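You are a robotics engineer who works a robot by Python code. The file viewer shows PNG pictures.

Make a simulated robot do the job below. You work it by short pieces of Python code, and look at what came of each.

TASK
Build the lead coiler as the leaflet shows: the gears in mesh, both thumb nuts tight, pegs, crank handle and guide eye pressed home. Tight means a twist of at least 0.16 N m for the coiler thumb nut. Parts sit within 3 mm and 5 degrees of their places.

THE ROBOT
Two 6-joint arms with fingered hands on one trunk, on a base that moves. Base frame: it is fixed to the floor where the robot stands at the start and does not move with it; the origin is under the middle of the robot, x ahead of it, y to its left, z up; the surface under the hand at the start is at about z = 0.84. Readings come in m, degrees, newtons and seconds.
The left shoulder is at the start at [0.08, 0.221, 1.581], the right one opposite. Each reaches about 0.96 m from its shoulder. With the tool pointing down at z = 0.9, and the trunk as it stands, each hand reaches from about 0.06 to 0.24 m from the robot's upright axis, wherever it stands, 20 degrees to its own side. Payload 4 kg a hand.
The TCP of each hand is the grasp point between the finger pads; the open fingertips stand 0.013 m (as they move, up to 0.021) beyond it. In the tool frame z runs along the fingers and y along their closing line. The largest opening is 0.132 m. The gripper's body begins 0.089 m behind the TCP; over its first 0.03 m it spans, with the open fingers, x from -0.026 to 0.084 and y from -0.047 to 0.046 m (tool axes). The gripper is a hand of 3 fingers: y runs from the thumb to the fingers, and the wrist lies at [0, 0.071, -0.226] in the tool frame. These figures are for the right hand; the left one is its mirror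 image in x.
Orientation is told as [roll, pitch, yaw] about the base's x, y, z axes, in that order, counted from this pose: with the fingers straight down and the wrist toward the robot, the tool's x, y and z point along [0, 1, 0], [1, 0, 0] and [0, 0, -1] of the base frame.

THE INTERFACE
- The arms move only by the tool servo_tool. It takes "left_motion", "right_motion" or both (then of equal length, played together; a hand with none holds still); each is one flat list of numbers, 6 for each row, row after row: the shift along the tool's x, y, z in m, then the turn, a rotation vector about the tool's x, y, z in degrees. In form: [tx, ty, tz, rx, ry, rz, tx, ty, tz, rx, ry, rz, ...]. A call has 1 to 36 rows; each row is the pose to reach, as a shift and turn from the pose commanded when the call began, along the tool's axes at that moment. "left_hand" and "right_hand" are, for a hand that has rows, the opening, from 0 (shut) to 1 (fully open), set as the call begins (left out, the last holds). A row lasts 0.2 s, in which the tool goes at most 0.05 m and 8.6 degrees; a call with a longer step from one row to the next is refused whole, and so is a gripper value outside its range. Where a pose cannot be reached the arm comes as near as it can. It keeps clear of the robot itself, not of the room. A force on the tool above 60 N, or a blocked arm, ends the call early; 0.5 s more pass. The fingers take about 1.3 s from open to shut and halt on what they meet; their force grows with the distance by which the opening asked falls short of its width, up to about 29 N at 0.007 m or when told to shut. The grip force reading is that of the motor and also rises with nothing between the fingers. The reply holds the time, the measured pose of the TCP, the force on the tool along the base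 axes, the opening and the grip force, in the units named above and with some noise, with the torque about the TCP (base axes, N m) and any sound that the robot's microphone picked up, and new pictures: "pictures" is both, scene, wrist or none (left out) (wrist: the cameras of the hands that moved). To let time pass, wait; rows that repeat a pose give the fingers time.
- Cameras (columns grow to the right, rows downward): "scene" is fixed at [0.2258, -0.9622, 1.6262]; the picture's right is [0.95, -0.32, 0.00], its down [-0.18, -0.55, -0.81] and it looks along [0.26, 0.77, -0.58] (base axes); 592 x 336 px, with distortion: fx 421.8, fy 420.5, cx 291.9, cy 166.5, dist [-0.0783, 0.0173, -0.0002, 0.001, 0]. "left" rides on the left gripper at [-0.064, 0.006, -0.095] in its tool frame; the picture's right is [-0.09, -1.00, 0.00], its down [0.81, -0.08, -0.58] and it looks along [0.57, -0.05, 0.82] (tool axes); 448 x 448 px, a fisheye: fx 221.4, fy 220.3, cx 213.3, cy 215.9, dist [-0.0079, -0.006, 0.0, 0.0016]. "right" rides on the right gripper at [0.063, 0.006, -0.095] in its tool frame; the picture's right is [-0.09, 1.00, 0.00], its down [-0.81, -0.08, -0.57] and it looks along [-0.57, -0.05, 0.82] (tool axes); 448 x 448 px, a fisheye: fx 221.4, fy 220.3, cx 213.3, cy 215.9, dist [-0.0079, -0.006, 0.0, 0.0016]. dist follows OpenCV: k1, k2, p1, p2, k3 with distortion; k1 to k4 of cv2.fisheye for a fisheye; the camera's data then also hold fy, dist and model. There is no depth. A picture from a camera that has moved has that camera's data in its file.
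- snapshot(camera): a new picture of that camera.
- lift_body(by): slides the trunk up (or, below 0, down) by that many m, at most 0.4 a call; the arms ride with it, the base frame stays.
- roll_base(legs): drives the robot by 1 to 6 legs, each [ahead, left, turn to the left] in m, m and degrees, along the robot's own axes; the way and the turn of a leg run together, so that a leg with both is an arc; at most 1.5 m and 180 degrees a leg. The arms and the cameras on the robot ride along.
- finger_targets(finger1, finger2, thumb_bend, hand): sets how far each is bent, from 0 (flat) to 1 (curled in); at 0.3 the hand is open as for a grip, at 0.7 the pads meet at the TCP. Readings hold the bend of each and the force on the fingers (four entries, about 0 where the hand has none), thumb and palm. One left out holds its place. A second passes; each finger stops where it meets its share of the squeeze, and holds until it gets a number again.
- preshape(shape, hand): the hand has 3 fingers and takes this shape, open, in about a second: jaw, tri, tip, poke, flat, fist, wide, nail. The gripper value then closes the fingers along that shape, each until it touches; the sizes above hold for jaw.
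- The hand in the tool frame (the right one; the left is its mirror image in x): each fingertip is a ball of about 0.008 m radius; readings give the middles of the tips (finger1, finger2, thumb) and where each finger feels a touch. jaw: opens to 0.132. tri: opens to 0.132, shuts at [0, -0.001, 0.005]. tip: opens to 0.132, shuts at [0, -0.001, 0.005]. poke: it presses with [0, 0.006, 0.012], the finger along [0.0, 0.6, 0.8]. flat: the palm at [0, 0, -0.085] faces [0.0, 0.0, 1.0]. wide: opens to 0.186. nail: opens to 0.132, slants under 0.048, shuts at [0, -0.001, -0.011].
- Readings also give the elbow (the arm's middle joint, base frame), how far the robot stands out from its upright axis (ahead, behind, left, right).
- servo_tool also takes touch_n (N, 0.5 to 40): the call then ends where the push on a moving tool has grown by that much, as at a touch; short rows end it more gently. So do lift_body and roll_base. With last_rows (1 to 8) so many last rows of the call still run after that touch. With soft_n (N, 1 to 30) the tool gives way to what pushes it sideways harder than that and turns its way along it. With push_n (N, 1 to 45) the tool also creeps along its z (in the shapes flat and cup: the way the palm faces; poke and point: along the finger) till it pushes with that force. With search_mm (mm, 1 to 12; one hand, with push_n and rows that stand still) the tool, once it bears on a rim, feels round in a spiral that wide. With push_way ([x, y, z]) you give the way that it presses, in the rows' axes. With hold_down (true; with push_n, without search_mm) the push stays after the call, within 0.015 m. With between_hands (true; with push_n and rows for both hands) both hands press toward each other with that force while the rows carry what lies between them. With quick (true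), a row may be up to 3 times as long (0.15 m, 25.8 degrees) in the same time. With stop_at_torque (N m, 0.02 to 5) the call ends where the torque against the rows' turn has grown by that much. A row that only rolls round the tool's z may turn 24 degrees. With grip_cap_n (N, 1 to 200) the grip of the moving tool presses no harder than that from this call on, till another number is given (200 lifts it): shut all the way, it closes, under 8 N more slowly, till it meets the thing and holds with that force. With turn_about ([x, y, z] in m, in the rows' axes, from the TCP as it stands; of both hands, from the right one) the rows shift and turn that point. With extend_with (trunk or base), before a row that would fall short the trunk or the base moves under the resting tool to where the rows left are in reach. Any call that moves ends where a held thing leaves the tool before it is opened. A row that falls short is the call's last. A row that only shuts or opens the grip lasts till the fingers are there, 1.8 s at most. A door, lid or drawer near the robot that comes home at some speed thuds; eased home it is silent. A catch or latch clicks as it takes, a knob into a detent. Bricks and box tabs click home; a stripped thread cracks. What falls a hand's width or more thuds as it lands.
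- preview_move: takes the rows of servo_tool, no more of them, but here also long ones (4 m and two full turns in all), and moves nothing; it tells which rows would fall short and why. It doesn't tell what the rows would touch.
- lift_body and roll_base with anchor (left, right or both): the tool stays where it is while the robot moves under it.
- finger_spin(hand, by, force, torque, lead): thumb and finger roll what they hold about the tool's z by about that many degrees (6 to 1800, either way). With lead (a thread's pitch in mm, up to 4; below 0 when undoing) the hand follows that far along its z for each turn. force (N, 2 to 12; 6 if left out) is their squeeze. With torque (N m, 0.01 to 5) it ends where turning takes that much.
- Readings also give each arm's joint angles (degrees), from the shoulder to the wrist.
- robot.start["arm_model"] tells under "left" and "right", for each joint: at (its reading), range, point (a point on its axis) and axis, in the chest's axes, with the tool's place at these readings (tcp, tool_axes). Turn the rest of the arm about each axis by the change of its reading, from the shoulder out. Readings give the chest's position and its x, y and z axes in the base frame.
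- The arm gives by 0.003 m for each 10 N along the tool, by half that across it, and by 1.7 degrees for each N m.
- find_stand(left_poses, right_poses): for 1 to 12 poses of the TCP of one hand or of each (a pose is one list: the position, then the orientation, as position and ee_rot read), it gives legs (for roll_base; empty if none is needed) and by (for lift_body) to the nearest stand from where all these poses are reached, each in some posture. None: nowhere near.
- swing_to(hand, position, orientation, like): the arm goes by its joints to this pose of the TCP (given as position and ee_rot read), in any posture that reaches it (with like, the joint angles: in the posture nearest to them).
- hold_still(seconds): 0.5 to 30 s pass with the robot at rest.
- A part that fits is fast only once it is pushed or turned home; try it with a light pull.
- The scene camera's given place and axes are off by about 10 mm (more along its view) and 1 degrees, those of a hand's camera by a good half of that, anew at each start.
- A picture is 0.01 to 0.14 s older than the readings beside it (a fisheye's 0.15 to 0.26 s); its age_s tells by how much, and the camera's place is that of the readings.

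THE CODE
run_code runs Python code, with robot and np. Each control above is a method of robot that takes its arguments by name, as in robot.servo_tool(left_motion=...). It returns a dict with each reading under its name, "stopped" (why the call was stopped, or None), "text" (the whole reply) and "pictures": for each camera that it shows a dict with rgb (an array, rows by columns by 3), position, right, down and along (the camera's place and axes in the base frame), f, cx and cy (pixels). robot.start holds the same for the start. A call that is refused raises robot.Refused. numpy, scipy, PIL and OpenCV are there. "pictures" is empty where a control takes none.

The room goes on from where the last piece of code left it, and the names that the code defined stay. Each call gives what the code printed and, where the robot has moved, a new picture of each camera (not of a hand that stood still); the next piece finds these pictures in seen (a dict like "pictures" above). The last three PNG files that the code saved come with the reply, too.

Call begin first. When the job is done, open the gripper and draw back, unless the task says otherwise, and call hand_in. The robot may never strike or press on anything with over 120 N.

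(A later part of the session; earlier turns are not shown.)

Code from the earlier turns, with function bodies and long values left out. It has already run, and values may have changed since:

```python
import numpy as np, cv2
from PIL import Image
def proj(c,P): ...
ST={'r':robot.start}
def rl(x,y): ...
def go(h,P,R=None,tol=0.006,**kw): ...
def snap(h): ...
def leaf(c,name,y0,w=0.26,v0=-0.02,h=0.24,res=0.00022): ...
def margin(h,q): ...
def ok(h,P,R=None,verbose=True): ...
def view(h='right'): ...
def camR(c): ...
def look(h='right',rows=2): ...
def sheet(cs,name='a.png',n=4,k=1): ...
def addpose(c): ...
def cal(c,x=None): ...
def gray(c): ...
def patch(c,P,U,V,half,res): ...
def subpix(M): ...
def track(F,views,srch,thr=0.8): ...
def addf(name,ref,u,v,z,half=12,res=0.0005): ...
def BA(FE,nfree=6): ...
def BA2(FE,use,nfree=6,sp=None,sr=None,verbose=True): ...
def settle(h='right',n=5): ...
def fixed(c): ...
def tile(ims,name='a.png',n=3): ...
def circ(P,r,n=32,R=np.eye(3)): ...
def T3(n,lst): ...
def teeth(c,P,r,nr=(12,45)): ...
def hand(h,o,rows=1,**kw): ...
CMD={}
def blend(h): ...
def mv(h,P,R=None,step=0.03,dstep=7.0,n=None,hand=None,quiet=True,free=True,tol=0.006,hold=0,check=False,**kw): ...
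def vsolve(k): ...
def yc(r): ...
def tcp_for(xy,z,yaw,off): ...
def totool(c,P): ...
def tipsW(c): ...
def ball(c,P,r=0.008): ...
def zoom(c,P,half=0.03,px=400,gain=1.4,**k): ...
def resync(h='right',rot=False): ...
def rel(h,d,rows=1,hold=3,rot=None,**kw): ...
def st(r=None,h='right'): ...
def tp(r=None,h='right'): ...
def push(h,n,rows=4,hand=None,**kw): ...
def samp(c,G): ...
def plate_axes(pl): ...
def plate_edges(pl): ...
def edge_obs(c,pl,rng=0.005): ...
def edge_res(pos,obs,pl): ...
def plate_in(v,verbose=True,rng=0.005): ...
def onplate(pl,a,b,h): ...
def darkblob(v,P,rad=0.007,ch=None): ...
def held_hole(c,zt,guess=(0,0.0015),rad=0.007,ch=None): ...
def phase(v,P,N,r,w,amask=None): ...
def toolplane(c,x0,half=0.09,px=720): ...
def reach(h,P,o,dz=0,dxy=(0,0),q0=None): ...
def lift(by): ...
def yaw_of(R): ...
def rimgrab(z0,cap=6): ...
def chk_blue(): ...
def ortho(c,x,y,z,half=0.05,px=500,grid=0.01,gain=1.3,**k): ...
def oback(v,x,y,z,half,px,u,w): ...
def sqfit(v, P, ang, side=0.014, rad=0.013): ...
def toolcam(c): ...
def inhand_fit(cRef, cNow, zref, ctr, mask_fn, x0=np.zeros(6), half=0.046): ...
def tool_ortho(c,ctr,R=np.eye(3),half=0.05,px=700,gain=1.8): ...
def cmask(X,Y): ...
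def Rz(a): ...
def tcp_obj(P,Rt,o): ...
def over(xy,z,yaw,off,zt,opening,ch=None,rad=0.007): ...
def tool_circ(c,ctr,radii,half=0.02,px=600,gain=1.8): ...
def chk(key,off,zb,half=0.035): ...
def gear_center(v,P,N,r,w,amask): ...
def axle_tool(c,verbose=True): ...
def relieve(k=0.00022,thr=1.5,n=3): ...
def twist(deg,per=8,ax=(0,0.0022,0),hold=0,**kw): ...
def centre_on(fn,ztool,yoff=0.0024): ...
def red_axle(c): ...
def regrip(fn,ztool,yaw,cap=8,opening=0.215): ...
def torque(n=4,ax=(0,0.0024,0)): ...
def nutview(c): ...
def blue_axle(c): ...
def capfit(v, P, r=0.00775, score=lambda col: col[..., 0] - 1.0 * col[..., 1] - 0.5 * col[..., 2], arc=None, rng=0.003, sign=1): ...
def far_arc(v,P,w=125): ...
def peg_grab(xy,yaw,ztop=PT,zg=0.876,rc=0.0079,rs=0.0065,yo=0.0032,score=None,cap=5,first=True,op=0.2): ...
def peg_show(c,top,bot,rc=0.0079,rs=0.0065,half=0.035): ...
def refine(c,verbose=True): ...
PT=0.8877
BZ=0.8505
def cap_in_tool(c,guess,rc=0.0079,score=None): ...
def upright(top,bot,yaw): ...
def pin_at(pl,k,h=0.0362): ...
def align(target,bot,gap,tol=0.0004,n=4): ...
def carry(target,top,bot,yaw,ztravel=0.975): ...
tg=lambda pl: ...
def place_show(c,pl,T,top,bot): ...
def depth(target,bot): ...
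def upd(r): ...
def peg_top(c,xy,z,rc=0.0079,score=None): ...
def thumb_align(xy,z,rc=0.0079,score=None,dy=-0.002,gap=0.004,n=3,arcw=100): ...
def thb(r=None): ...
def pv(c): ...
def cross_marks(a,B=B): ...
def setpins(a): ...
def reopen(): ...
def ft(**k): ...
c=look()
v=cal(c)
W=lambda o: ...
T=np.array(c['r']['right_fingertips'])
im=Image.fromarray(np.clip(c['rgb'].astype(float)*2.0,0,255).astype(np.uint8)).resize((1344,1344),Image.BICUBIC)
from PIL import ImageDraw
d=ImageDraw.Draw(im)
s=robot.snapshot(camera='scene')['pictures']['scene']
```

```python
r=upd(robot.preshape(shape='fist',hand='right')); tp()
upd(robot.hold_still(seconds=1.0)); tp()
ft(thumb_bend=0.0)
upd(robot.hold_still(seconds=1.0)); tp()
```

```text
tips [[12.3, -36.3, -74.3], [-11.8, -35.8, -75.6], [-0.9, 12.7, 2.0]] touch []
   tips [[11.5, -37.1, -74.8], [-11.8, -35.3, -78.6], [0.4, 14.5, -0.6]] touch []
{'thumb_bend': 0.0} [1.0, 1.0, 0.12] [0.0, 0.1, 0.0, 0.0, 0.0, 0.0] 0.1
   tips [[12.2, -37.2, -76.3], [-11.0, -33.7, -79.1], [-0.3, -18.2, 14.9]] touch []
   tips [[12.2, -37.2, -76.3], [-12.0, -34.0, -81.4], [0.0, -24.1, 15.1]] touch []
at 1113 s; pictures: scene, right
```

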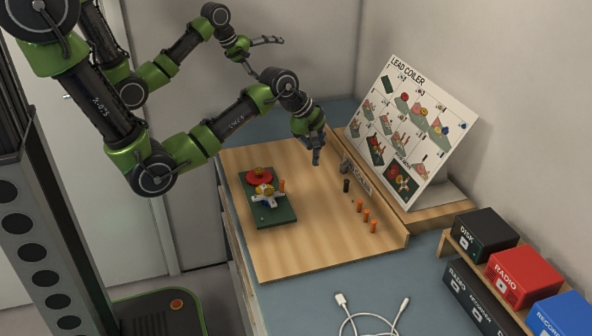

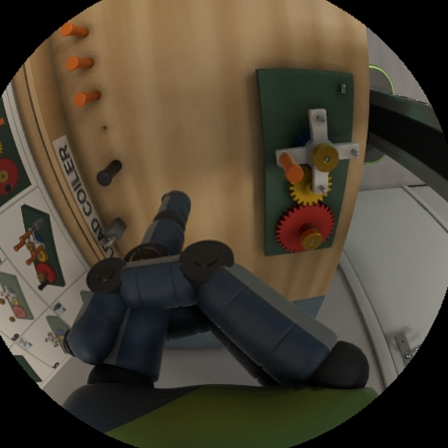

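```python
def isopen(r=None):
    t=np.array((r or ST['r'])['right_fingertips']); return t[0,1]>0.0 and t[1,1]>0.0 and t[2,1]<-0.02
for i in range(3):
    ft(thumb_bend=0.0); upd(robot.hold_still(seconds=1.5)); tp()
for sh in ('wide','flat'):
    r=upd(robot.preshape(shape=sh,hand='right')); print(sh,r['right_bend'],r['right_finger_force']); tp()
    upd(robot.hold_still(seconds=2.0)); tp()
    if isopen(): break
```

```text
{'thumb_bend': 0.0} [1.0, 1.0, 0.0] [0.0, 0.0, 0.0, 0.1, 0.0, 0.1] 0.1
   tips [[11.2, -36.8, -77.4], [-11.4, -33.5, -82.2], [0.2, -26.7, 15.0]] touch []
   tips [[12.7, -36.9, -86.5], [-12.3, -34.0, -86.1], [0.2, -60.7, 10.6]] touch []
{'thumb_bend': 0.0} [1.0, 1.0, 0.02] [0.0, 0.1, 0.1, 0.1, 0.0, 0.1] 0.0
   tips [[12.3, -37.8, -90.4], [-12.3, -35.3, -88.6], [-0.2, -102.3, -13.6]] touch []
   tips [[12.3, -38.0, -90.9], [-12.3, -35.3, -88.6], [-0.2, -102.3, -13.6]] touch []
{'thumb_bend': 0.0} [1.0, 1.0, 0.04] [0.0, 0.1, 0.0, 0.0, 0.0, 0.1] 0.1
   tips [[12.3, -38.0, -90.9], [-12.3, -35.3, -88.6], [-0.2, -102.3, -13.6]] touch []
   tips [[12.3, -38.0, -90.9], [-12.1, -35.2, -90.1], [-0.2, -102.3, -13.6]] touch []
wide [1.0, 1.0, 0.09] 0.0
   tips [[12.3, -48.9, -76.3], [-11.6, -45.8, -78.5], [0.2, -91.1, -3.8]] touch []
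   tips [[11.6, -50.0, -77.1], [-11.4, -45.9, -77.7], [0.1, -89.6, -2.8]] touch []
flat [0.72, 0.73, 0.0] 0.1
   tips [[11.2, -3.0, 9.0], [-12.0, -7.2, 8.6], [-0.2, 11.6, 6.7]] touch []
   tips [[12.5, 4.4, 13.8], [-12.9, 1.4, 11.9], [-0.2, 17.3, 4.0]] touch []
at 1126 s; pictures: scene, right
```

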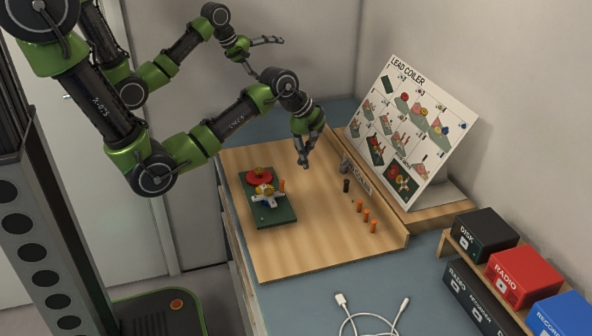

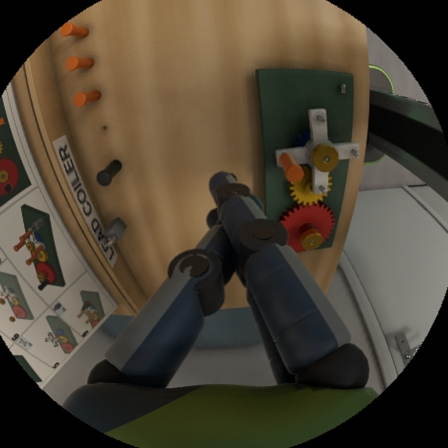

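```python
r=upd(robot.preshape(shape='jaw',hand='right')); print(r['right_bend']); tp()
for i in range(4):
    upd(robot.hold_still(seconds=1.5)); tp()
    t=np.array(ST['r']['right_fingertips'])
    if t[0,1]>0.07 and t[1,1]>0.07 and t[2,1]<-0.07: break
st()
```

```text
[0.33, 0.34, 0.3]
   tips [[11.8, 69.4, 8.2], [-12.2, 67.3, 7.8], [-0.2, -67.1, 7.5]] touch []
   tips [[12.1, 74.2, 5.6], [-12.2, 74.3, 5.3], [0.0, -75.1, 4.3]] touch []
t 1128.8 p [0.5791, -0.1091, 0.9947] rot [0.1, 0.2, 175.4] Fm [0.03, -0.15, -0.11] T [0.0, 0.02, 0.03] w 0.1317 g 0.0 ff [0.0, 0.0, 0.1] |
at 1129 s; pictures: scene, right
```

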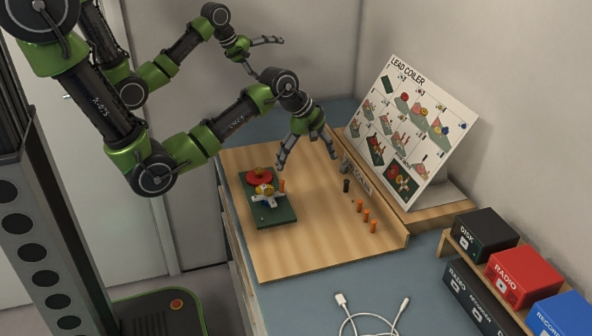

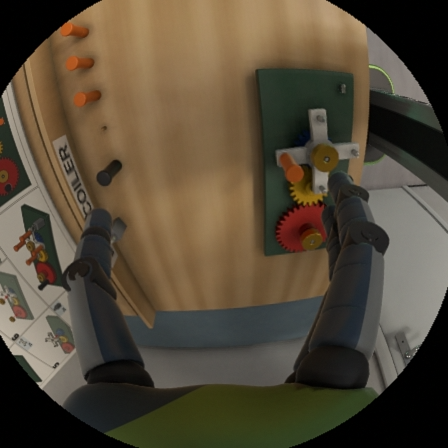

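```python
r=hand('right',0.2,rows=6); tp()
mv('right',[0.66,-0.17,0.975],[0,0,168],step=0.02,check=True)
xy=(0.7009,-0.2003)
c0,cA,P,o=peg_grab(xy,168,ztop=0.8885,yo=0.0043)
c0r=refine(c0); zt=c0r['tp'][2]-PT
top0,r_,n_=cap_in_tool(c0r,[0,0.0043,zt]); bot=top0+c0r['tR'].T@[0,0,BZ-PT]; print(top0,bot,r_,n_)
top,r_,n_=cap_in_tool(cA,top0); print('gripped',top,r_,n_)
tile([peg_show(c0r,top0,bot),peg_show(cA,top,bot)],'b.png',2)
```

```text
tips [[11.9, 20.8, 4.7], [-11.7, 21.7, 4.9], [-0.6, -22.1, 3.8]] touch []
  seen [ 0.7002 -0.2001  0.8885] 7.74 33 [ 0.1  5.5 20.3]
  seen [ 0.7006 -0.1992  0.8885] 7.78 33 [ -0.5   5.  -11.2]
  seen [ 0.7006 -0.1993  0.8885] 7.8 33 [ -0.3   4.9 -11.3]
t 1143.3 p [0.7048, -0.2013, 0.8761] rot [0.2, 0.2, 168.0] Fm [-0.34, 0.02, 0.15] T [-0.01, 0.01, 0.02] w 0.004 g 3.1 ff [1.6, 2.5, 2.6] |  
   tips [[12.2, 7.8, 5.2], [-11.9, 11.5, 4.9], [1.1, -9.8, 2.4]] touch [[6.1, 5.7, 4.2], [-5.9, 6.5, 4.9], [0.3, -2.7, 3.8]]
t 1143.8 p [0.7048, -0.2013, 0.8761] rot [0.2, 0.2, 168.0] Fm [-0.37, -0.24, -0.26] T [0.01, 0.0, 0.04] w 0.004 g 3.2 ff [1.6, 2.5, 2.6] |  
  refine 12 [-0.01 -1.66 -0.7 ] 0.06
[-0.0004  0.0049 -0.0112] [-0.0006  0.0053  0.026 ] 0.007782433177214688 31
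gripped [-0.0026  0.0044 -0.0112] 0.007747359287398453 31
at 1144 s; pictures: scene, right, b.png
```

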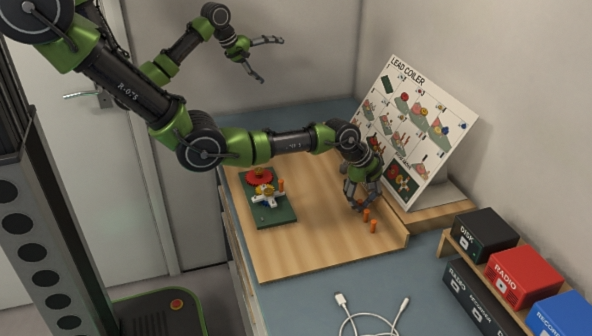

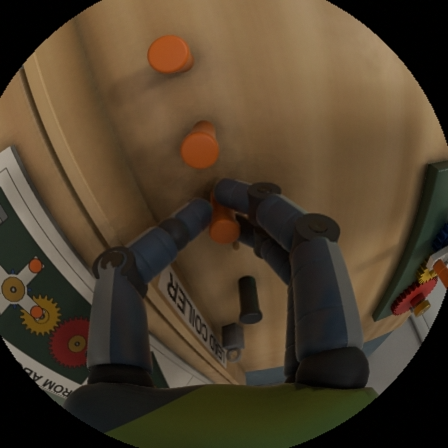

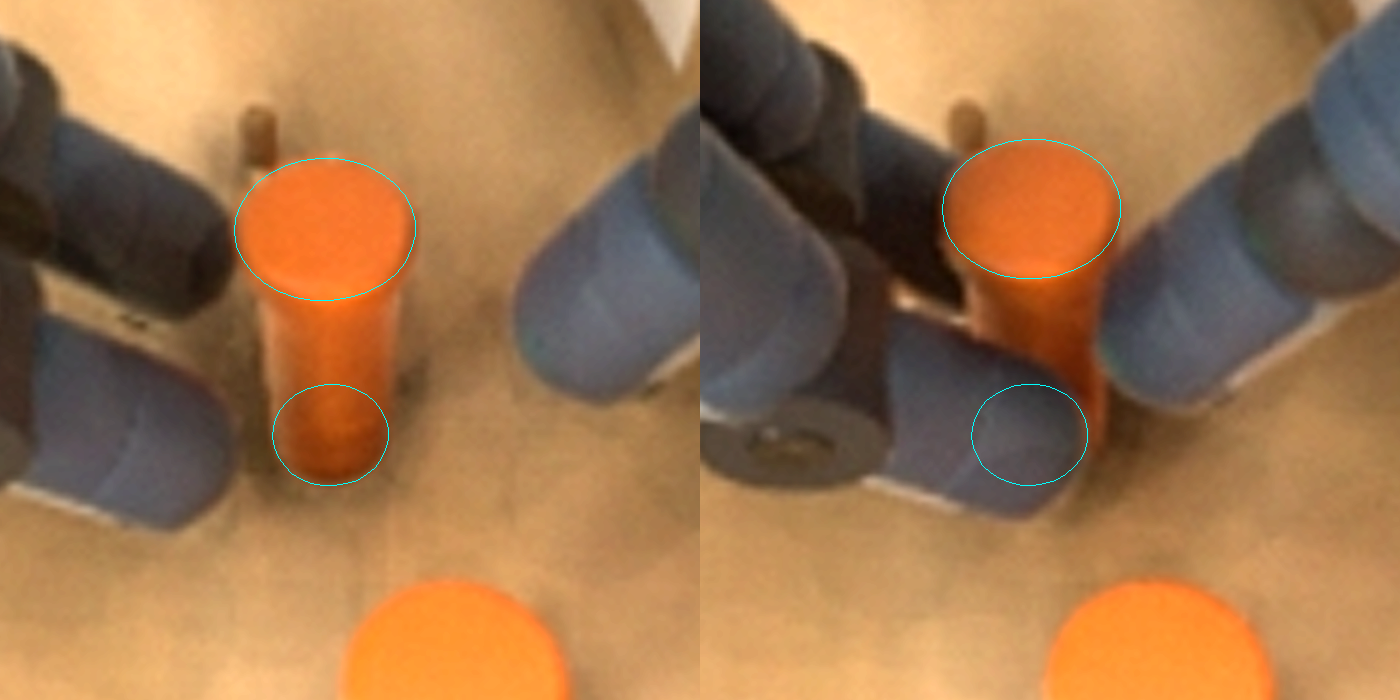

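```python
ims=[]
for cap in (9,13,17):
    r=hand('right',0.0,rows=6,grip_cap_n=cap); st(r); tp(r)
    c=look(rows=1); top,r_,n_=cap_in_tool(c,top0); print('cap',cap,np.round(top*1000,1),round(r_*1000,2),n_); ims.append(peg_show(c,top,bot).resize((600,600)))
    if np.hypot(*(top-top0)[:2])>0.005: break
tile(ims,'b.png',3)
```

```text
t 1145.1 p [0.7048, -0.2014, 0.8761] rot [0.2, 0.2, 168.0] Fm [-0.44, -0.27, -0.27] T [-0.03, 0.03, -0.03] w 0.0024 g 6.3 ff [2.3, 3.7, 5.3] |  
   tips [[11.6, 8.3, 5.2], [-12.2, 10.5, 5.3], [-0.5, -8.7, 3.9]] touch [[5.7, 4.4, 4.2], [-5.6, 7.0, 5.2], [0.0, -2.4, 4.3]]
cap 9 [ -2.2   4.4 -11.2] 7.74 31
t 1146.7 p [0.7048, -0.2013, 0.8761] rot [0.2, 0.2, 168.0] Fm [-0.04, -0.13, 0.17] T [0.0, 0.0, -0.01] w 0.0029 g 9.2 ff [2.9, 6.5, 6.9] |  
   tips [[12.2, 3.3, 2.8], [-11.9, 10.9, 5.7], [0.3, -8.0, 3.1]] touch [[5.9, 3.4, 3.4], [-6.5, 7.7, 4.5], [-0.4, -0.5, 2.3]]
cap 13 [ -3.4   6.7 -11.2] 7.87 31
t 1148.3 p [0.7049, -0.2012, 0.8761] rot [0.2, 0.2, 168.0] Fm [0.17, 0.11, 0.02] T [0.04, -0.03, -0.01] w 0.0017 g 11.9 ff [3.5, 7.8, 8.9] |  
   tips [[11.7, 1.8, 2.6], [-11.9, 10.9, 5.7], [0.1, -7.3, 2.5]] touch [[6.1, 4.2, 1.1], [-6.8, 8.2, 5.2], [0.0, -0.6, 3.0]]
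cap 17 [ -3.3   7.6 -11.2] 7.78 31
at 1149 s; pictures: scene, b.png
```

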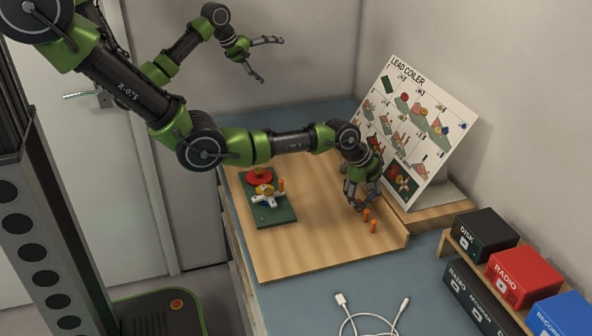

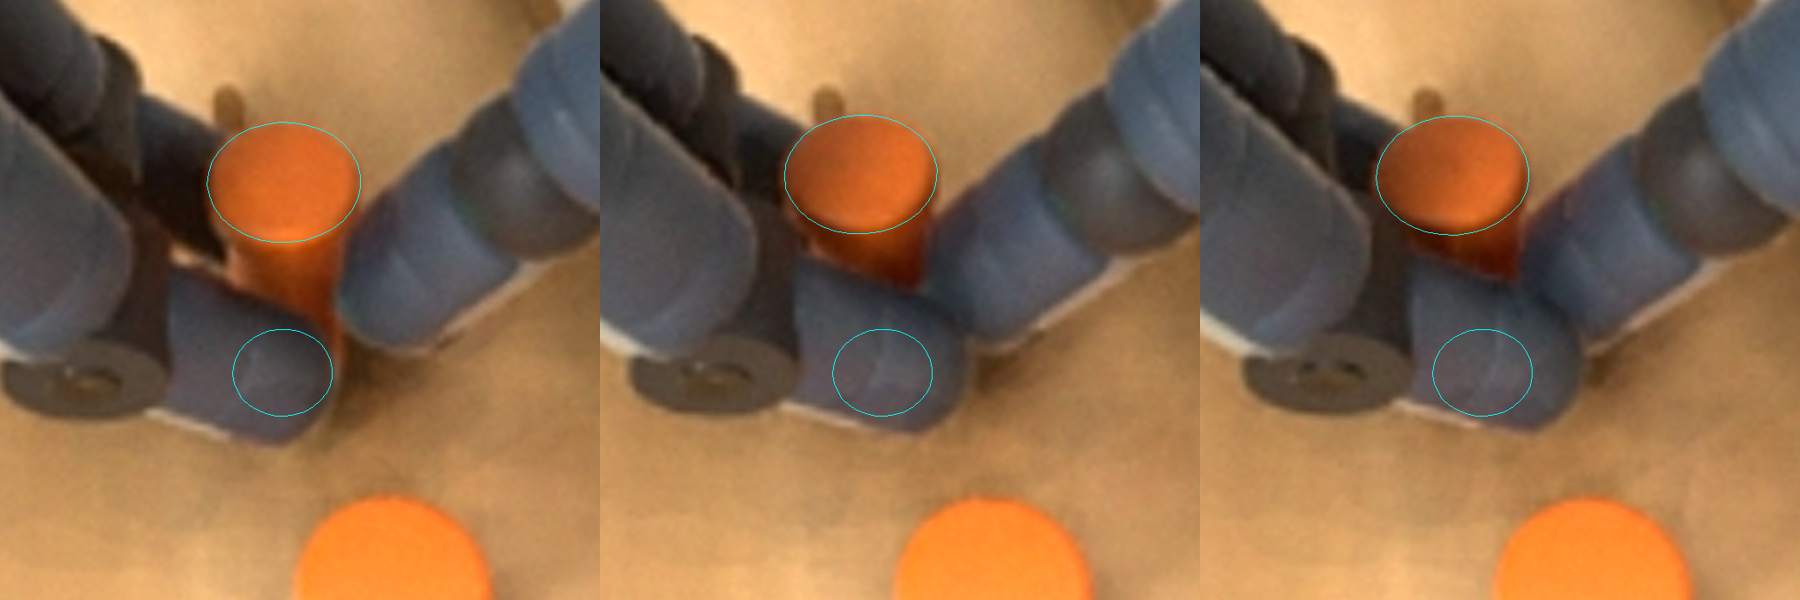

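```python
r=hand('right',0.0,rows=4,grip_cap_n=5); st(r)
r=hand('right',0.1,rows=3); r=hand('right',0.2,rows=3); st(r); tp(r)
c=look(); top,r_,n_=cap_in_tool(c,top0); print('released',np.round(top*1000,1),round(r_*1000,2),n_)
p=CMD['right']['p']; mv('right',[p[0],p[1],0.915],step=0.008)
r=hand('right',0.0,rows=6,grip_cap_n=200); st(r); tp(r)
c=look(); v=cal(c); P,r_,n_=capfit(v,[*xy,0.8885],0.0079,arc=None); print(P,r_,n_,totool(c,P))
W=lambda o:c['tp']+c['tR']@np.asarray(o)
tile([zoom(v,W([0,0,0.015]),0.035,800,gain=2,marks=[circ(P,0.0079)])],'b.png',1)
```

```text
t 1149.5 p [0.7049, -0.2011, 0.8763] rot [0.2, 0.2, 168.0] Fm [0.3, 0.17, 0.6] T [-0.02, -0.01, -0.01] w 0.001 g 4.3 ff [3.0, 5.4, 3.3] |  
t 1152.2 p [0.7047, -0.2013, 0.8761] rot [0.2, 0.3, 168.0] Fm [-0.43, 0.11, -0.02] T [0.03, 0.02, -0.02] w 0.0257 g 0.1 ff [0.0, 0.0, 0.5] |  
   tips [[12.2, 20.9, 5.5], [-11.9, 21.2, 6.0], [0.8, -21.7, 3.5]] touch [None, None, [-0.8, -47.6, -20.3]]
released [ -0.5   4.2 -11.2] 7.84 31
t 1156.3 p [0.7046, -0.2001, 0.9155] rot [0.2, 0.2, 168.0] Fm [0.07, -0.09, 0.03] T [-0.01, -0.02, -0.02] w 0.0 g 29.1 ff [0.1, 0.0, 0.0] |  
   tips [[11.9, -0.8, 3.0], [-12.2, 0.8, 3.1], [-0.5, 0.5, -0.6]] touch []
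Traceback (most recent call last):
  File "code126", line 6, in <module>
    c=look(); v=cal(c); P,r_,n_=capfit(v,[*xy,0.8885],0.0079,arc=None); print(P,r_,n_,totool(c,P))
                                ~~~~~~^^^^^^^^^^^^^^^^^^^^^^^^^^^^^^^^
  File "code92", line 17, in capfit
    x=least_squares(lambda x:np.r_[A@x-b,x[2]*1.0],np.zeros(3),loss='soft_l1',f_scale=0.1).x/1000
      ~~~~~~~~~~~~~^^^^^^^^^^^^^^^^^^^^^^^^^^^^^^^^^^^^^^^^^^^^^^^^^^^^^^^^^^^^^^^^^^^^^^^
  File "code92", line 17, in <lambda>
    x=least_squares(lambda x:np.r_[A@x-b,x[2]*1.0],np.zeros(3),loss='soft_l1',f_scale=0.1).x/1000
                                   ~^~
ValueError: matmul: Input operand 1 has a mismatch in its core dimension 0, with gufunc signature (n?,k),(k,m?)->(n?,m?) (size 3 is different from 0)
at 1157 s; pictures: scene, right
```

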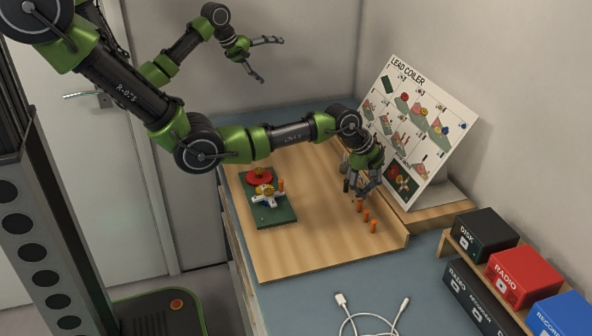

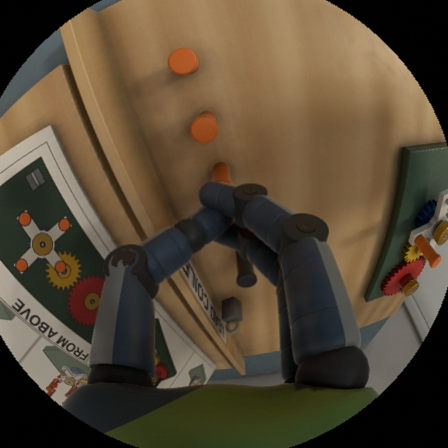

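```python
r=hand('right',0.1,rows=4); tp(r)
c=look(); v=cal(c); P,r_,n_=capfit(v,[*xy,0.8885],0.0079,arc=far_arc(v,[*xy,0.8885])); o=totool(c,P); print(P,r_,n_,o)
r=hand('right',0.012,rows=5); st(r); tp(r)
def cupc(r=None):
    t=np.array((r or ST['r'])['right_fingertips']); A=2*(t[:2,:2]-t[2,:2]); b=(t[:2,:2]**2).sum(1)-(t[2,:2]**2).sum(); q=np.linalg.solve(A,b); return q,np.linalg.norm(q-t[2,:2])
print(cupc())
```

```text
tips [[11.6, 15.1, 4.3], [-12.4, 14.0, 5.9], [-0.5, -16.7, 4.5]] touch []
[ 0.7009 -0.1992  0.8885] 0.007211519989529392 26 [-0.0003  0.004   0.027 ]
t 1160.5 p [0.7046, -0.2001, 0.9155] rot [0.2, 0.2, 168.0] Fm [-0.07, -0.01, -0.12] T [0.05, -0.04, -0.02] w 0.0 g 29.1 ff [0.0, 0.0, 0.0] |  
   tips [[12.2, -0.5, 2.9], [-11.8, 1.2, 3.2], [-0.2, 0.9, 0.4]] touch []
(array([-0.0096, -0.1379]), np.float64(0.139135859626723))
at 1161 s; pictures: scene
```

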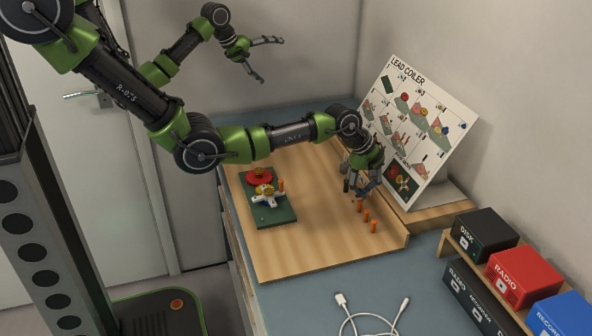

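```python
for o_ in (0.04,0.03,0.022):
    r=hand('right',0.1,rows=4)
    r=hand('right',o_,rows=6); print(o_); st(r); tp(r); print(cupc())
```

```text
0.04
t 1164.1 p [0.7046, -0.2001, 0.9155] rot [0.2, 0.2, 168.0] Fm [0.01, 0.01, 0.12] T [-0.03, 0.01, -0.04] w 0.006 g 0.0 ff [0.0, 0.0, 0.1] |  
   tips [[12.2, 10.3, 4.4], [-12.0, 9.9, 4.9], [0.0, -12.0, 3.5]] touch []
(array([0.0002, 0.0024]), np.float64(0.014364351352816078))
0.03
t 1167.1 p [0.7046, -0.2001, 0.9155] rot [0.2, 0.2, 168.0] Fm [-0.05, -0.1, 0.03] T [0.02, -0.01, -0.02] w 0.0042 g 0.1 ff [0.0, 0.1, 0.0] |  
   tips [[11.7, 9.6, 4.8], [-12.6, 9.6, 5.3], [-0.4, -11.1, 4.6]] touch []
(array([-0.0005,  0.0028]), np.float64(0.013915790309397486))
0.022
t 1169.9 p [0.7046, -0.2001, 0.9155] rot [0.2, 0.2, 168.0] Fm [-0.02, 0.18, 0.0] T [-0.01, 0.01, -0.01] w 0.0027 g 0.0 ff [0.1, 0.1, 0.0] |  
   tips [[12.1, 8.7, 5.5], [-12.5, 8.5, 4.8], [0.8, -10.9, 3.5]] touch []
(array([-0.0002,  0.0027]), np.float64(0.01363957314650889))
at 1170 s; pictures: scene
```

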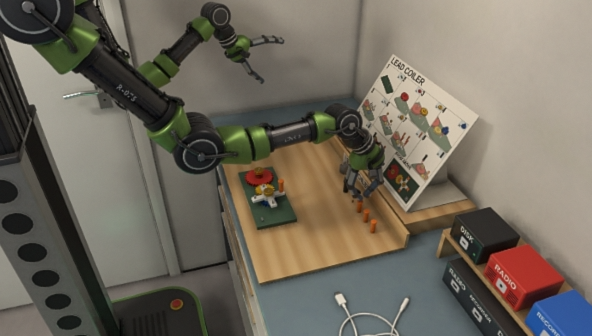

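```python
p=CMD['right']['p']+CMD['right']['R']@np.array([-0.0003,0.0012,0])
mv('right',[p[0],p[1],0.903],step=0.005,free=False,hold=1); st(); tp()
ims=[]
W=lambda o:c['tp']+c['tR']@np.asarray(o)
for N in (3,10,20):
    r=push('right',N,rows=6); st(r); tp(r)
    c=look(rows=1); ims.append(zoom(cal(c),W([0,0,0.02]),0.035,600,gain=2))
    if r['right_position'][2]<0.896: break
tile(ims,'b.png',3)
```

```text
t 1171.2 p [0.7044, -0.2007, 0.9037] rot [0.2, 0.3, 168.0] Fm [0.3, 0.9, -0.8] T [-0.01, 0.02, 0.01] w 0.0027 g 0.1 ff [0.1, 0.0, 0.0] |  
   tips [[12.1, 8.7, 5.5], [-12.5, 8.5, 4.8], [0.8, -10.9, 3.5]] touch []
t 1172.6 p [0.7038, -0.1995, 0.8995] rot [0.2, 0.3, 168.0] Fm [0.0, -0.27, 0.67] T [0.01, -0.02, -0.03] w 0.0027 g 0.1 ff [1.0, 0.5, 1.1] |  
   tips [[12.1, 8.7, 5.5], [-12.5, 8.5, 4.8], [0.8, -10.9, 3.5]] touch [[6.5, 7.5, 9.3], [-6.0, 6.2, 9.1], [-0.6, -5.2, 9.8]]
t 1174.8 p [0.7034, -0.2011, 0.8934] rot [0.3, 0.4, 167.9] Fm [-0.86, -0.52, 5.57] T [0.03, 0.04, -0.01] w 0.0052 g 4.0 ff [4.8, 3.8, 3.0] |  
   tips [[11.6, 9.9, 5.7], [-12.3, 10.7, 5.2], [0.5, -10.5, 4.3]] touch [[7.6, 7.3, 6.2], [-5.2, 6.6, 5.7], [-0.2, -3.6, 5.1]]
at 1176 s; pictures: scene, right, b.png
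```

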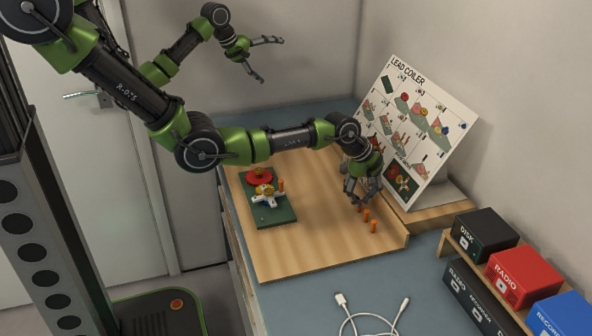

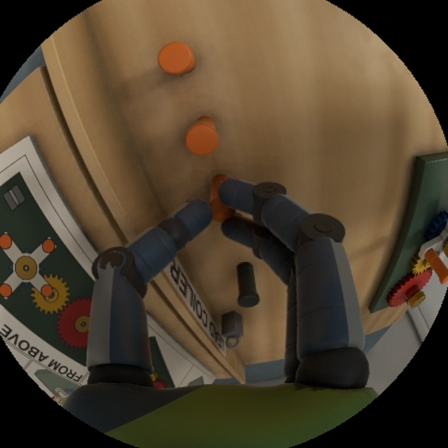

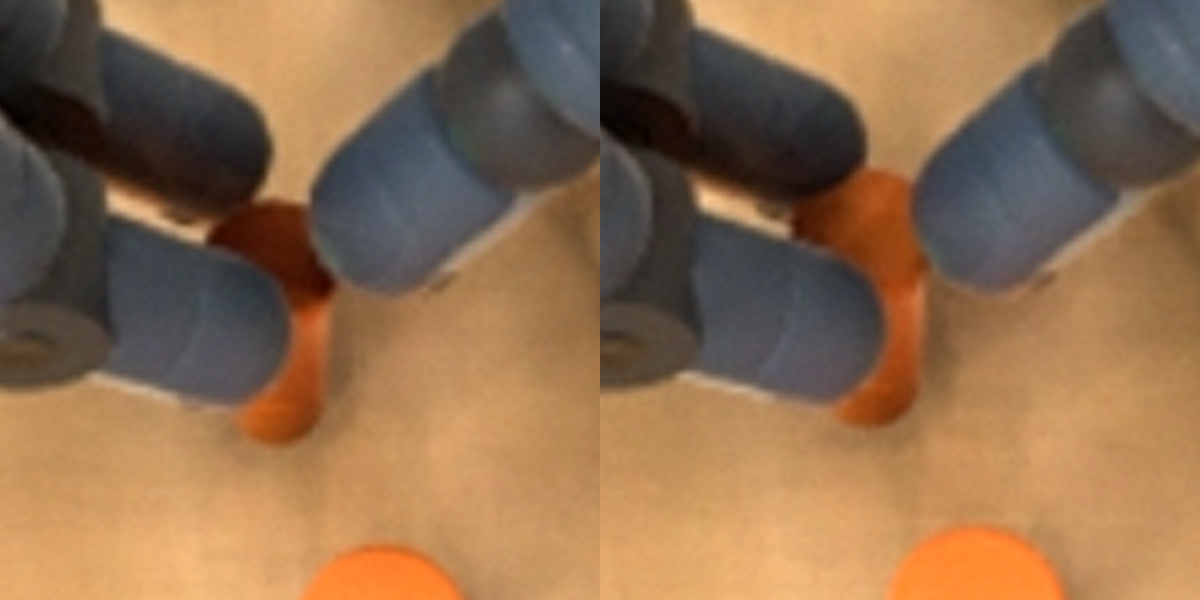

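```python
r=hand('right',0.12,rows=4); st(r); tp(r)
resync('right'); p=CMD['right']['p']; mv('right',[p[0],p[1],0.912],step=0.006)
c=look(); v=cal(c); P,r_,n_=capfit(v,[*xy,0.8885],0.0079,arc=far_arc(v,[*xy,0.8885])); o=totool(c,P); print(P,r_,n_,o)
r=hand('right',0.0,rows=6); st(r); tp(r)
p=CMD['right']['p']+c['tR']@np.array([o[0],o[1]-0.0005,0])
mv('right',[p[0],p[1],0.9035],step=0.005,free=False,hold=1); st(); tp()
ims=[]
for N in (3,10,20):
    r=push('right',N,rows=6); st(r); tp(r)
    c=look(rows=1); ims.append(zoom(cal(c),W([0,0,0.02]),0.035,600,gain=2))
    if r['right_position'][2]<0.895: break
tile(ims,'b.png',3)
```

```text
t 1177.5 p [0.7033, -0.2016, 0.8929] rot [0.4, 0.1, 168.1] Fm [0.12, 0.13, 0.51] T [-0.01, -0.03, 0.02] w 0.0166 g 0.0 ff [0.0, 0.0, 0.0] |  
   tips [[11.7, 15.2, 4.5], [-11.9, 15.5, 5.4], [-0.4, -16.9, 4.9]] touch []
[ 0.7017 -0.2     0.8885] 0.0071442482471061565 33 [-0.0009  0.0026  0.0214]
t 1181.5 p [0.7042, -0.2014, 0.9099] rot [0.4, 0.1, 168.1] Fm [0.05, -0.03, -0.06] T [0.02, 0.01, -0.01] w 0.0 g 28.8 ff [0.0, 0.0, 0.0] |  
   tips [[11.4, -0.2, 2.5], [-11.4, 0.9, 3.5], [0.4, 0.7, -0.3]] touch []
t 1182.3 p [0.7028, -0.1987, 0.9021] rot [0.4, 0.2, 168.1] Fm [0.0, -1.3, 0.0] T [0.01, 0.02, 0.01] w 0.0 g 28.6 ff [0.0, 0.1, 0.0] |  
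   tips [[11.4, -0.2, 2.5], [-11.4, 0.9, 3.5], [0.4, 0.7, -0.3]] touch []
t 1183.7 p [0.7017, -0.2002, 0.9012] rot [0.4, 0.2, 168.1] Fm [0.08, 0.01, 2.68] T [-0.02, -0.02, 0.0] w 0.0 g 28.7 ff [0.1, 0.0, 0.0] |  
   tips [[11.8, -0.6, 2.0], [-11.4, 0.9, 3.5], [0.4, 0.7, -0.3]] touch []
t 1185.4 p [0.7023, -0.198, 0.9001] rot [0.4, 0.4, 168.1] Fm [-0.4, -0.16, 7.46] T [-0.05, -0.04, 0.02] w 0.0 g 28.5 ff [0.0, 0.0, 0.1] |  
   tips [[11.8, -0.6, 2.0], [-11.4, 0.9, 3.5], [0.4, 0.7, -0.3]] touch []
t 1187.1 p [0.7045, -0.1982, 0.8987] rot [0.3, 0.7, 168.1] Fm [-2.0, -0.93, 15.85] T [0.0, 0.11, 0.01] w 0.0 g 28.9 ff [0.0, 0.1, 0.1] |  
   tips [[12.0, -2.6, 1.4], [-12.6, 1.7, 1.9], [0.4, 3.8, -1.9]] touch []
at 1187 s; pictures: scene, right, b.png
```

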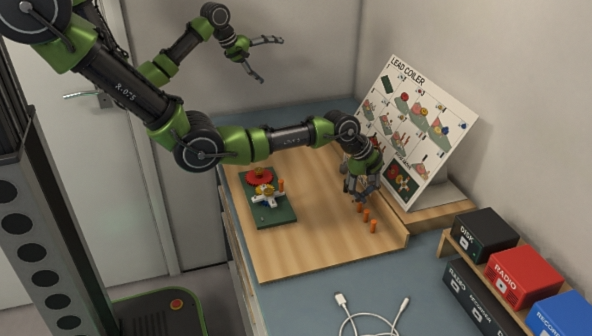

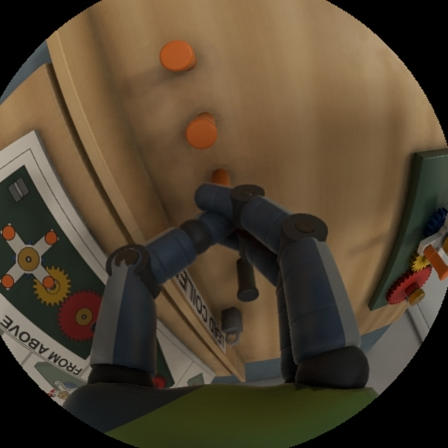

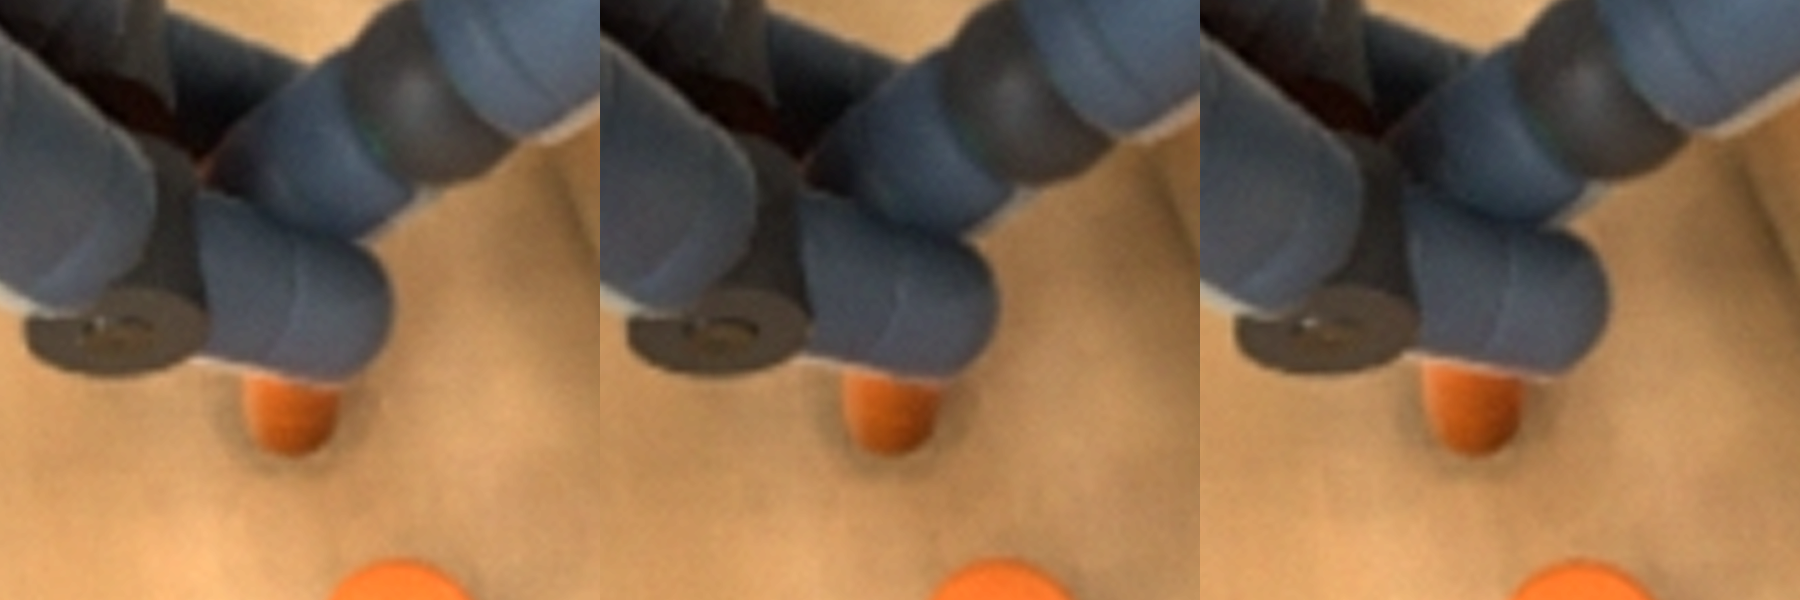

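```python
def liftoff(d=0.018):
    r=upd(robot.servo_tool(right_motion=sum([[0,0,-z,0,0,0] for z in np.linspace(d/4,d,4)],[]))); resync('right'); st(); return r
liftoff()
r=hand('right',0.16,rows=5); st(r); tp(r)
mv('right',tcp_for(xy,0.91,168,(0,0.0043)),[0,0,168],step=0.008)
c0,cA,P,o=peg_grab(xy,168,ztop=0.8885,yo=0.0043,first=False)
c0r=refine(c0); zt=c0r['tp'][2]-PT
top0,r_,n_=cap_in_tool(c0r,[0,0.0043,zt]); bot=top0+c0r['tR'].T@[0,0,BZ-PT]; print(top0,bot,r_,n_)
top,r_,n_=cap_in_tool(cA,top0); print('gripped',top,r_,n_)
tile([peg_show(c0r,top0,bot),peg_show(cA,top,bot)],'b.png',2)
```

```text
t 1188.8 p [0.7014, -0.1987, 0.9057] rot [0.2, 0.2, 168.0] Fm [0.2, 1.3, -0.1] T [-0.02, -0.01, 0.02] w 0.0 g 29.0 ff [0.1, 0.1, 0.1] |  
t 1190.5 p [0.7017, -0.1988, 0.9057] rot [0.2, 0.2, 168.0] Fm [0.27, 0.18, -0.22] T [-0.01, 0.04, 0.04] w 0.0204 g 0.0 ff [0.0, 0.0, 0.0] |  
   tips [[12.4, 18.1, 4.7], [-11.8, 17.5, 5.0], [0.1, -18.7, 4.4]] touch []
  seen [ 0.7009 -0.1993  0.8885] 7.48 33 [-0.5  4.7 20.9]
  seen [ 0.6999 -0.2007  0.8885] 7.74 33 [ -0.3   4.  -12. ]
t 1196.9 p [0.7037, -0.2018, 0.8765] rot [-0.2, 0.2, 167.9] Fm [-0.25, 0.17, 0.07] T [-0.04, -0.02, 0.0] w 0.0037 g 4.7 ff [2.2, 2.6, 3.8] |  
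   tips [[11.7, 9.8, 4.7], [-12.4, 10.4, 5.1], [0.0, -10.1, 4.0]] touch [[4.6, 6.8, 4.8], [-5.3, 7.2, 4.9], [0.4, -2.6, 3.7]]
t 1197.4 p [0.7037, -0.2018, 0.8764] rot [-0.2, 0.2, 167.9] Fm [-0.5, 0.36, -0.33] T [0.0, -0.02, 0.01] w 0.0037 g 4.7 ff [2.1, 2.6, 3.7] |  
  refine 8 [ 1.35 -0.48 -0.88] 0.13
[-0.0003  0.004  -0.0121] [-0.0002  0.0042  0.0251] 0.007700498283814867 31
gripped [-0.0013  0.0048 -0.0121] 0.0077925683168838305 31
at 1197 s; pictures: scene, right, b.png
```

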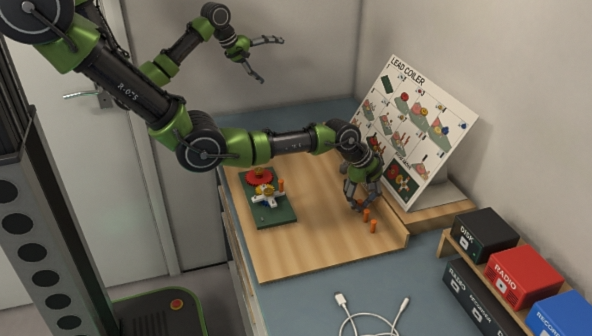

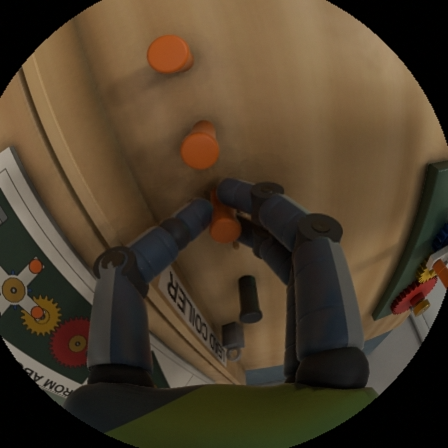

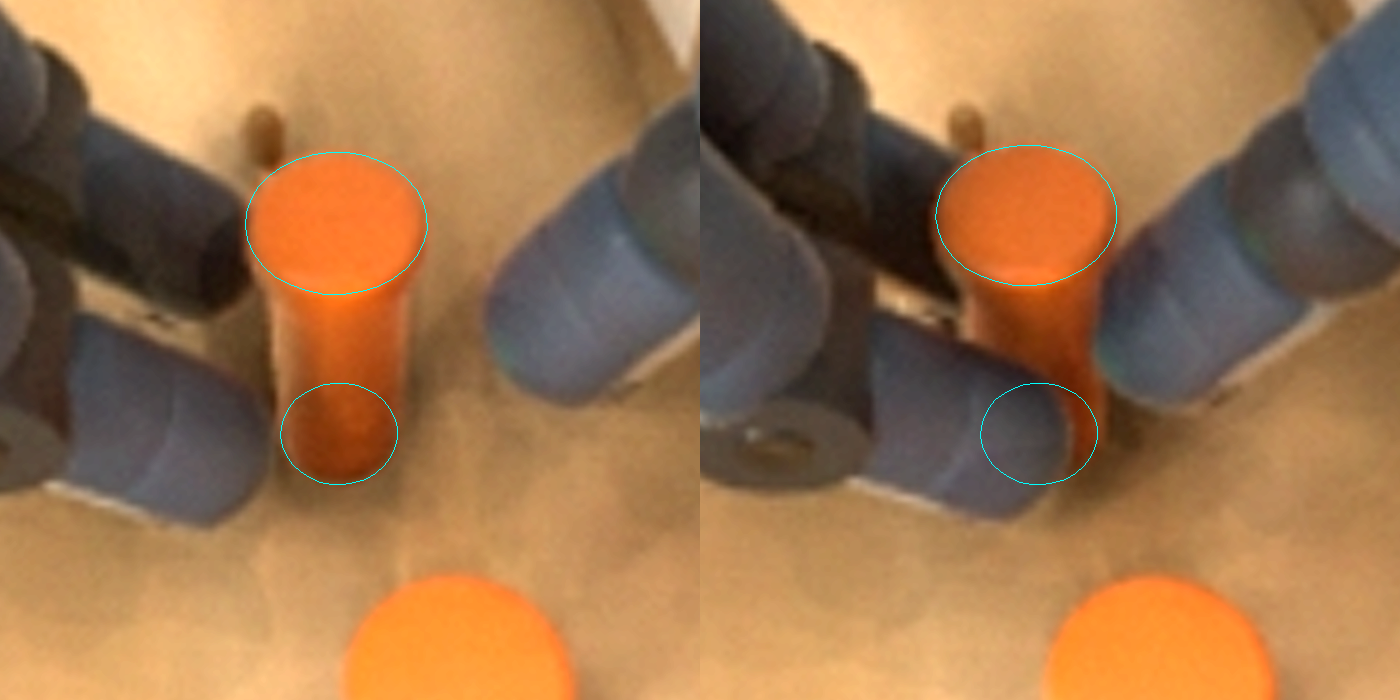

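```python
r=rel('right',[0,0,0.014],rows=4,hold=1); st(); tp()
c=look(); top,r_,n_=cap_in_tool(c,top); print('lifted',np.round(top*1000,1),r_,n_)
im0=peg_show(c,top,bot)
tg=lambda pl: pin_at(pl,'mx')
carry(tg,top,bot,178)
c,v,pl,T,e=align(tg,bot,0.003)
top2,r_,n_=cap_in_tool(c,top); print('now',np.round(top2*1000,1),r_,n_); st(); tp()
tile([im0]+place_show(c,pl,T,top,bot),'b.png',2)
```

```text
t 1198.6 p [0.7054, -0.2009, 0.8903] rot [-0.2, 0.2, 167.9] Fm [0.6, 0.4, -0.5] T [-0.01, 0.02, 0.04] w 0.0029 g 5.1 ff [2.0, 2.7, 3.9] |  
   tips [[11.7, 9.8, 4.7], [-12.4, 10.4, 5.1], [0.0, -10.1, 4.0]] touch [[5.2, 7.5, 4.6], [-6.0, 7.3, 4.5], [0.4, -2.9, 4.7]]
lifted [ -1.2   4.5 -12.1] 0.007682451996089065 31
  plate d [-1.2  -0.13 -0.08 -0.63] n [8, 15, 40, 30] med 0.08
  err mm [ 0.42  0.08 -7.49]
  plate d [ 0.53 -0.65 -0.23  0.49] n [8, 16, 39, 31] med 0.11
  err mm [-0.28  0.69 -3.98]
  plate d [-1.04  0.25 -0.12  0.06] n [8, 16, 40, 30] med 0.08
  err mm [ 0.67 -0.29 -2.29]
  plate d [-0.32  0.64 -0.17  1.74] n [7, 18, 40, 30] med 0.09
  err mm [-0.61 -0.3  -3.02]
now [ -1.5   4.6 -12.1] 0.007589958928901796 30
t 1211.0 p [0.4411, -0.0971, 0.9314] rot [-1.7, -0.5, 178.1] Fm [0.2, -0.4, 0.3] T [0.0, -0.01, -0.01] w 0.0025 g 4.6 ff [2.0, 2.8, 3.9] |  
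   tips [[11.7, 9.8, 4.7], [-12.4, 10.4, 5.1], [0.0, -10.1, 4.0]] touch [[4.4, 7.2, 5.0], [-5.9, 7.3, 4.6], [0.3, -3.6, 3.7]]
at 1211 s; pictures: scene, right, b.png
```

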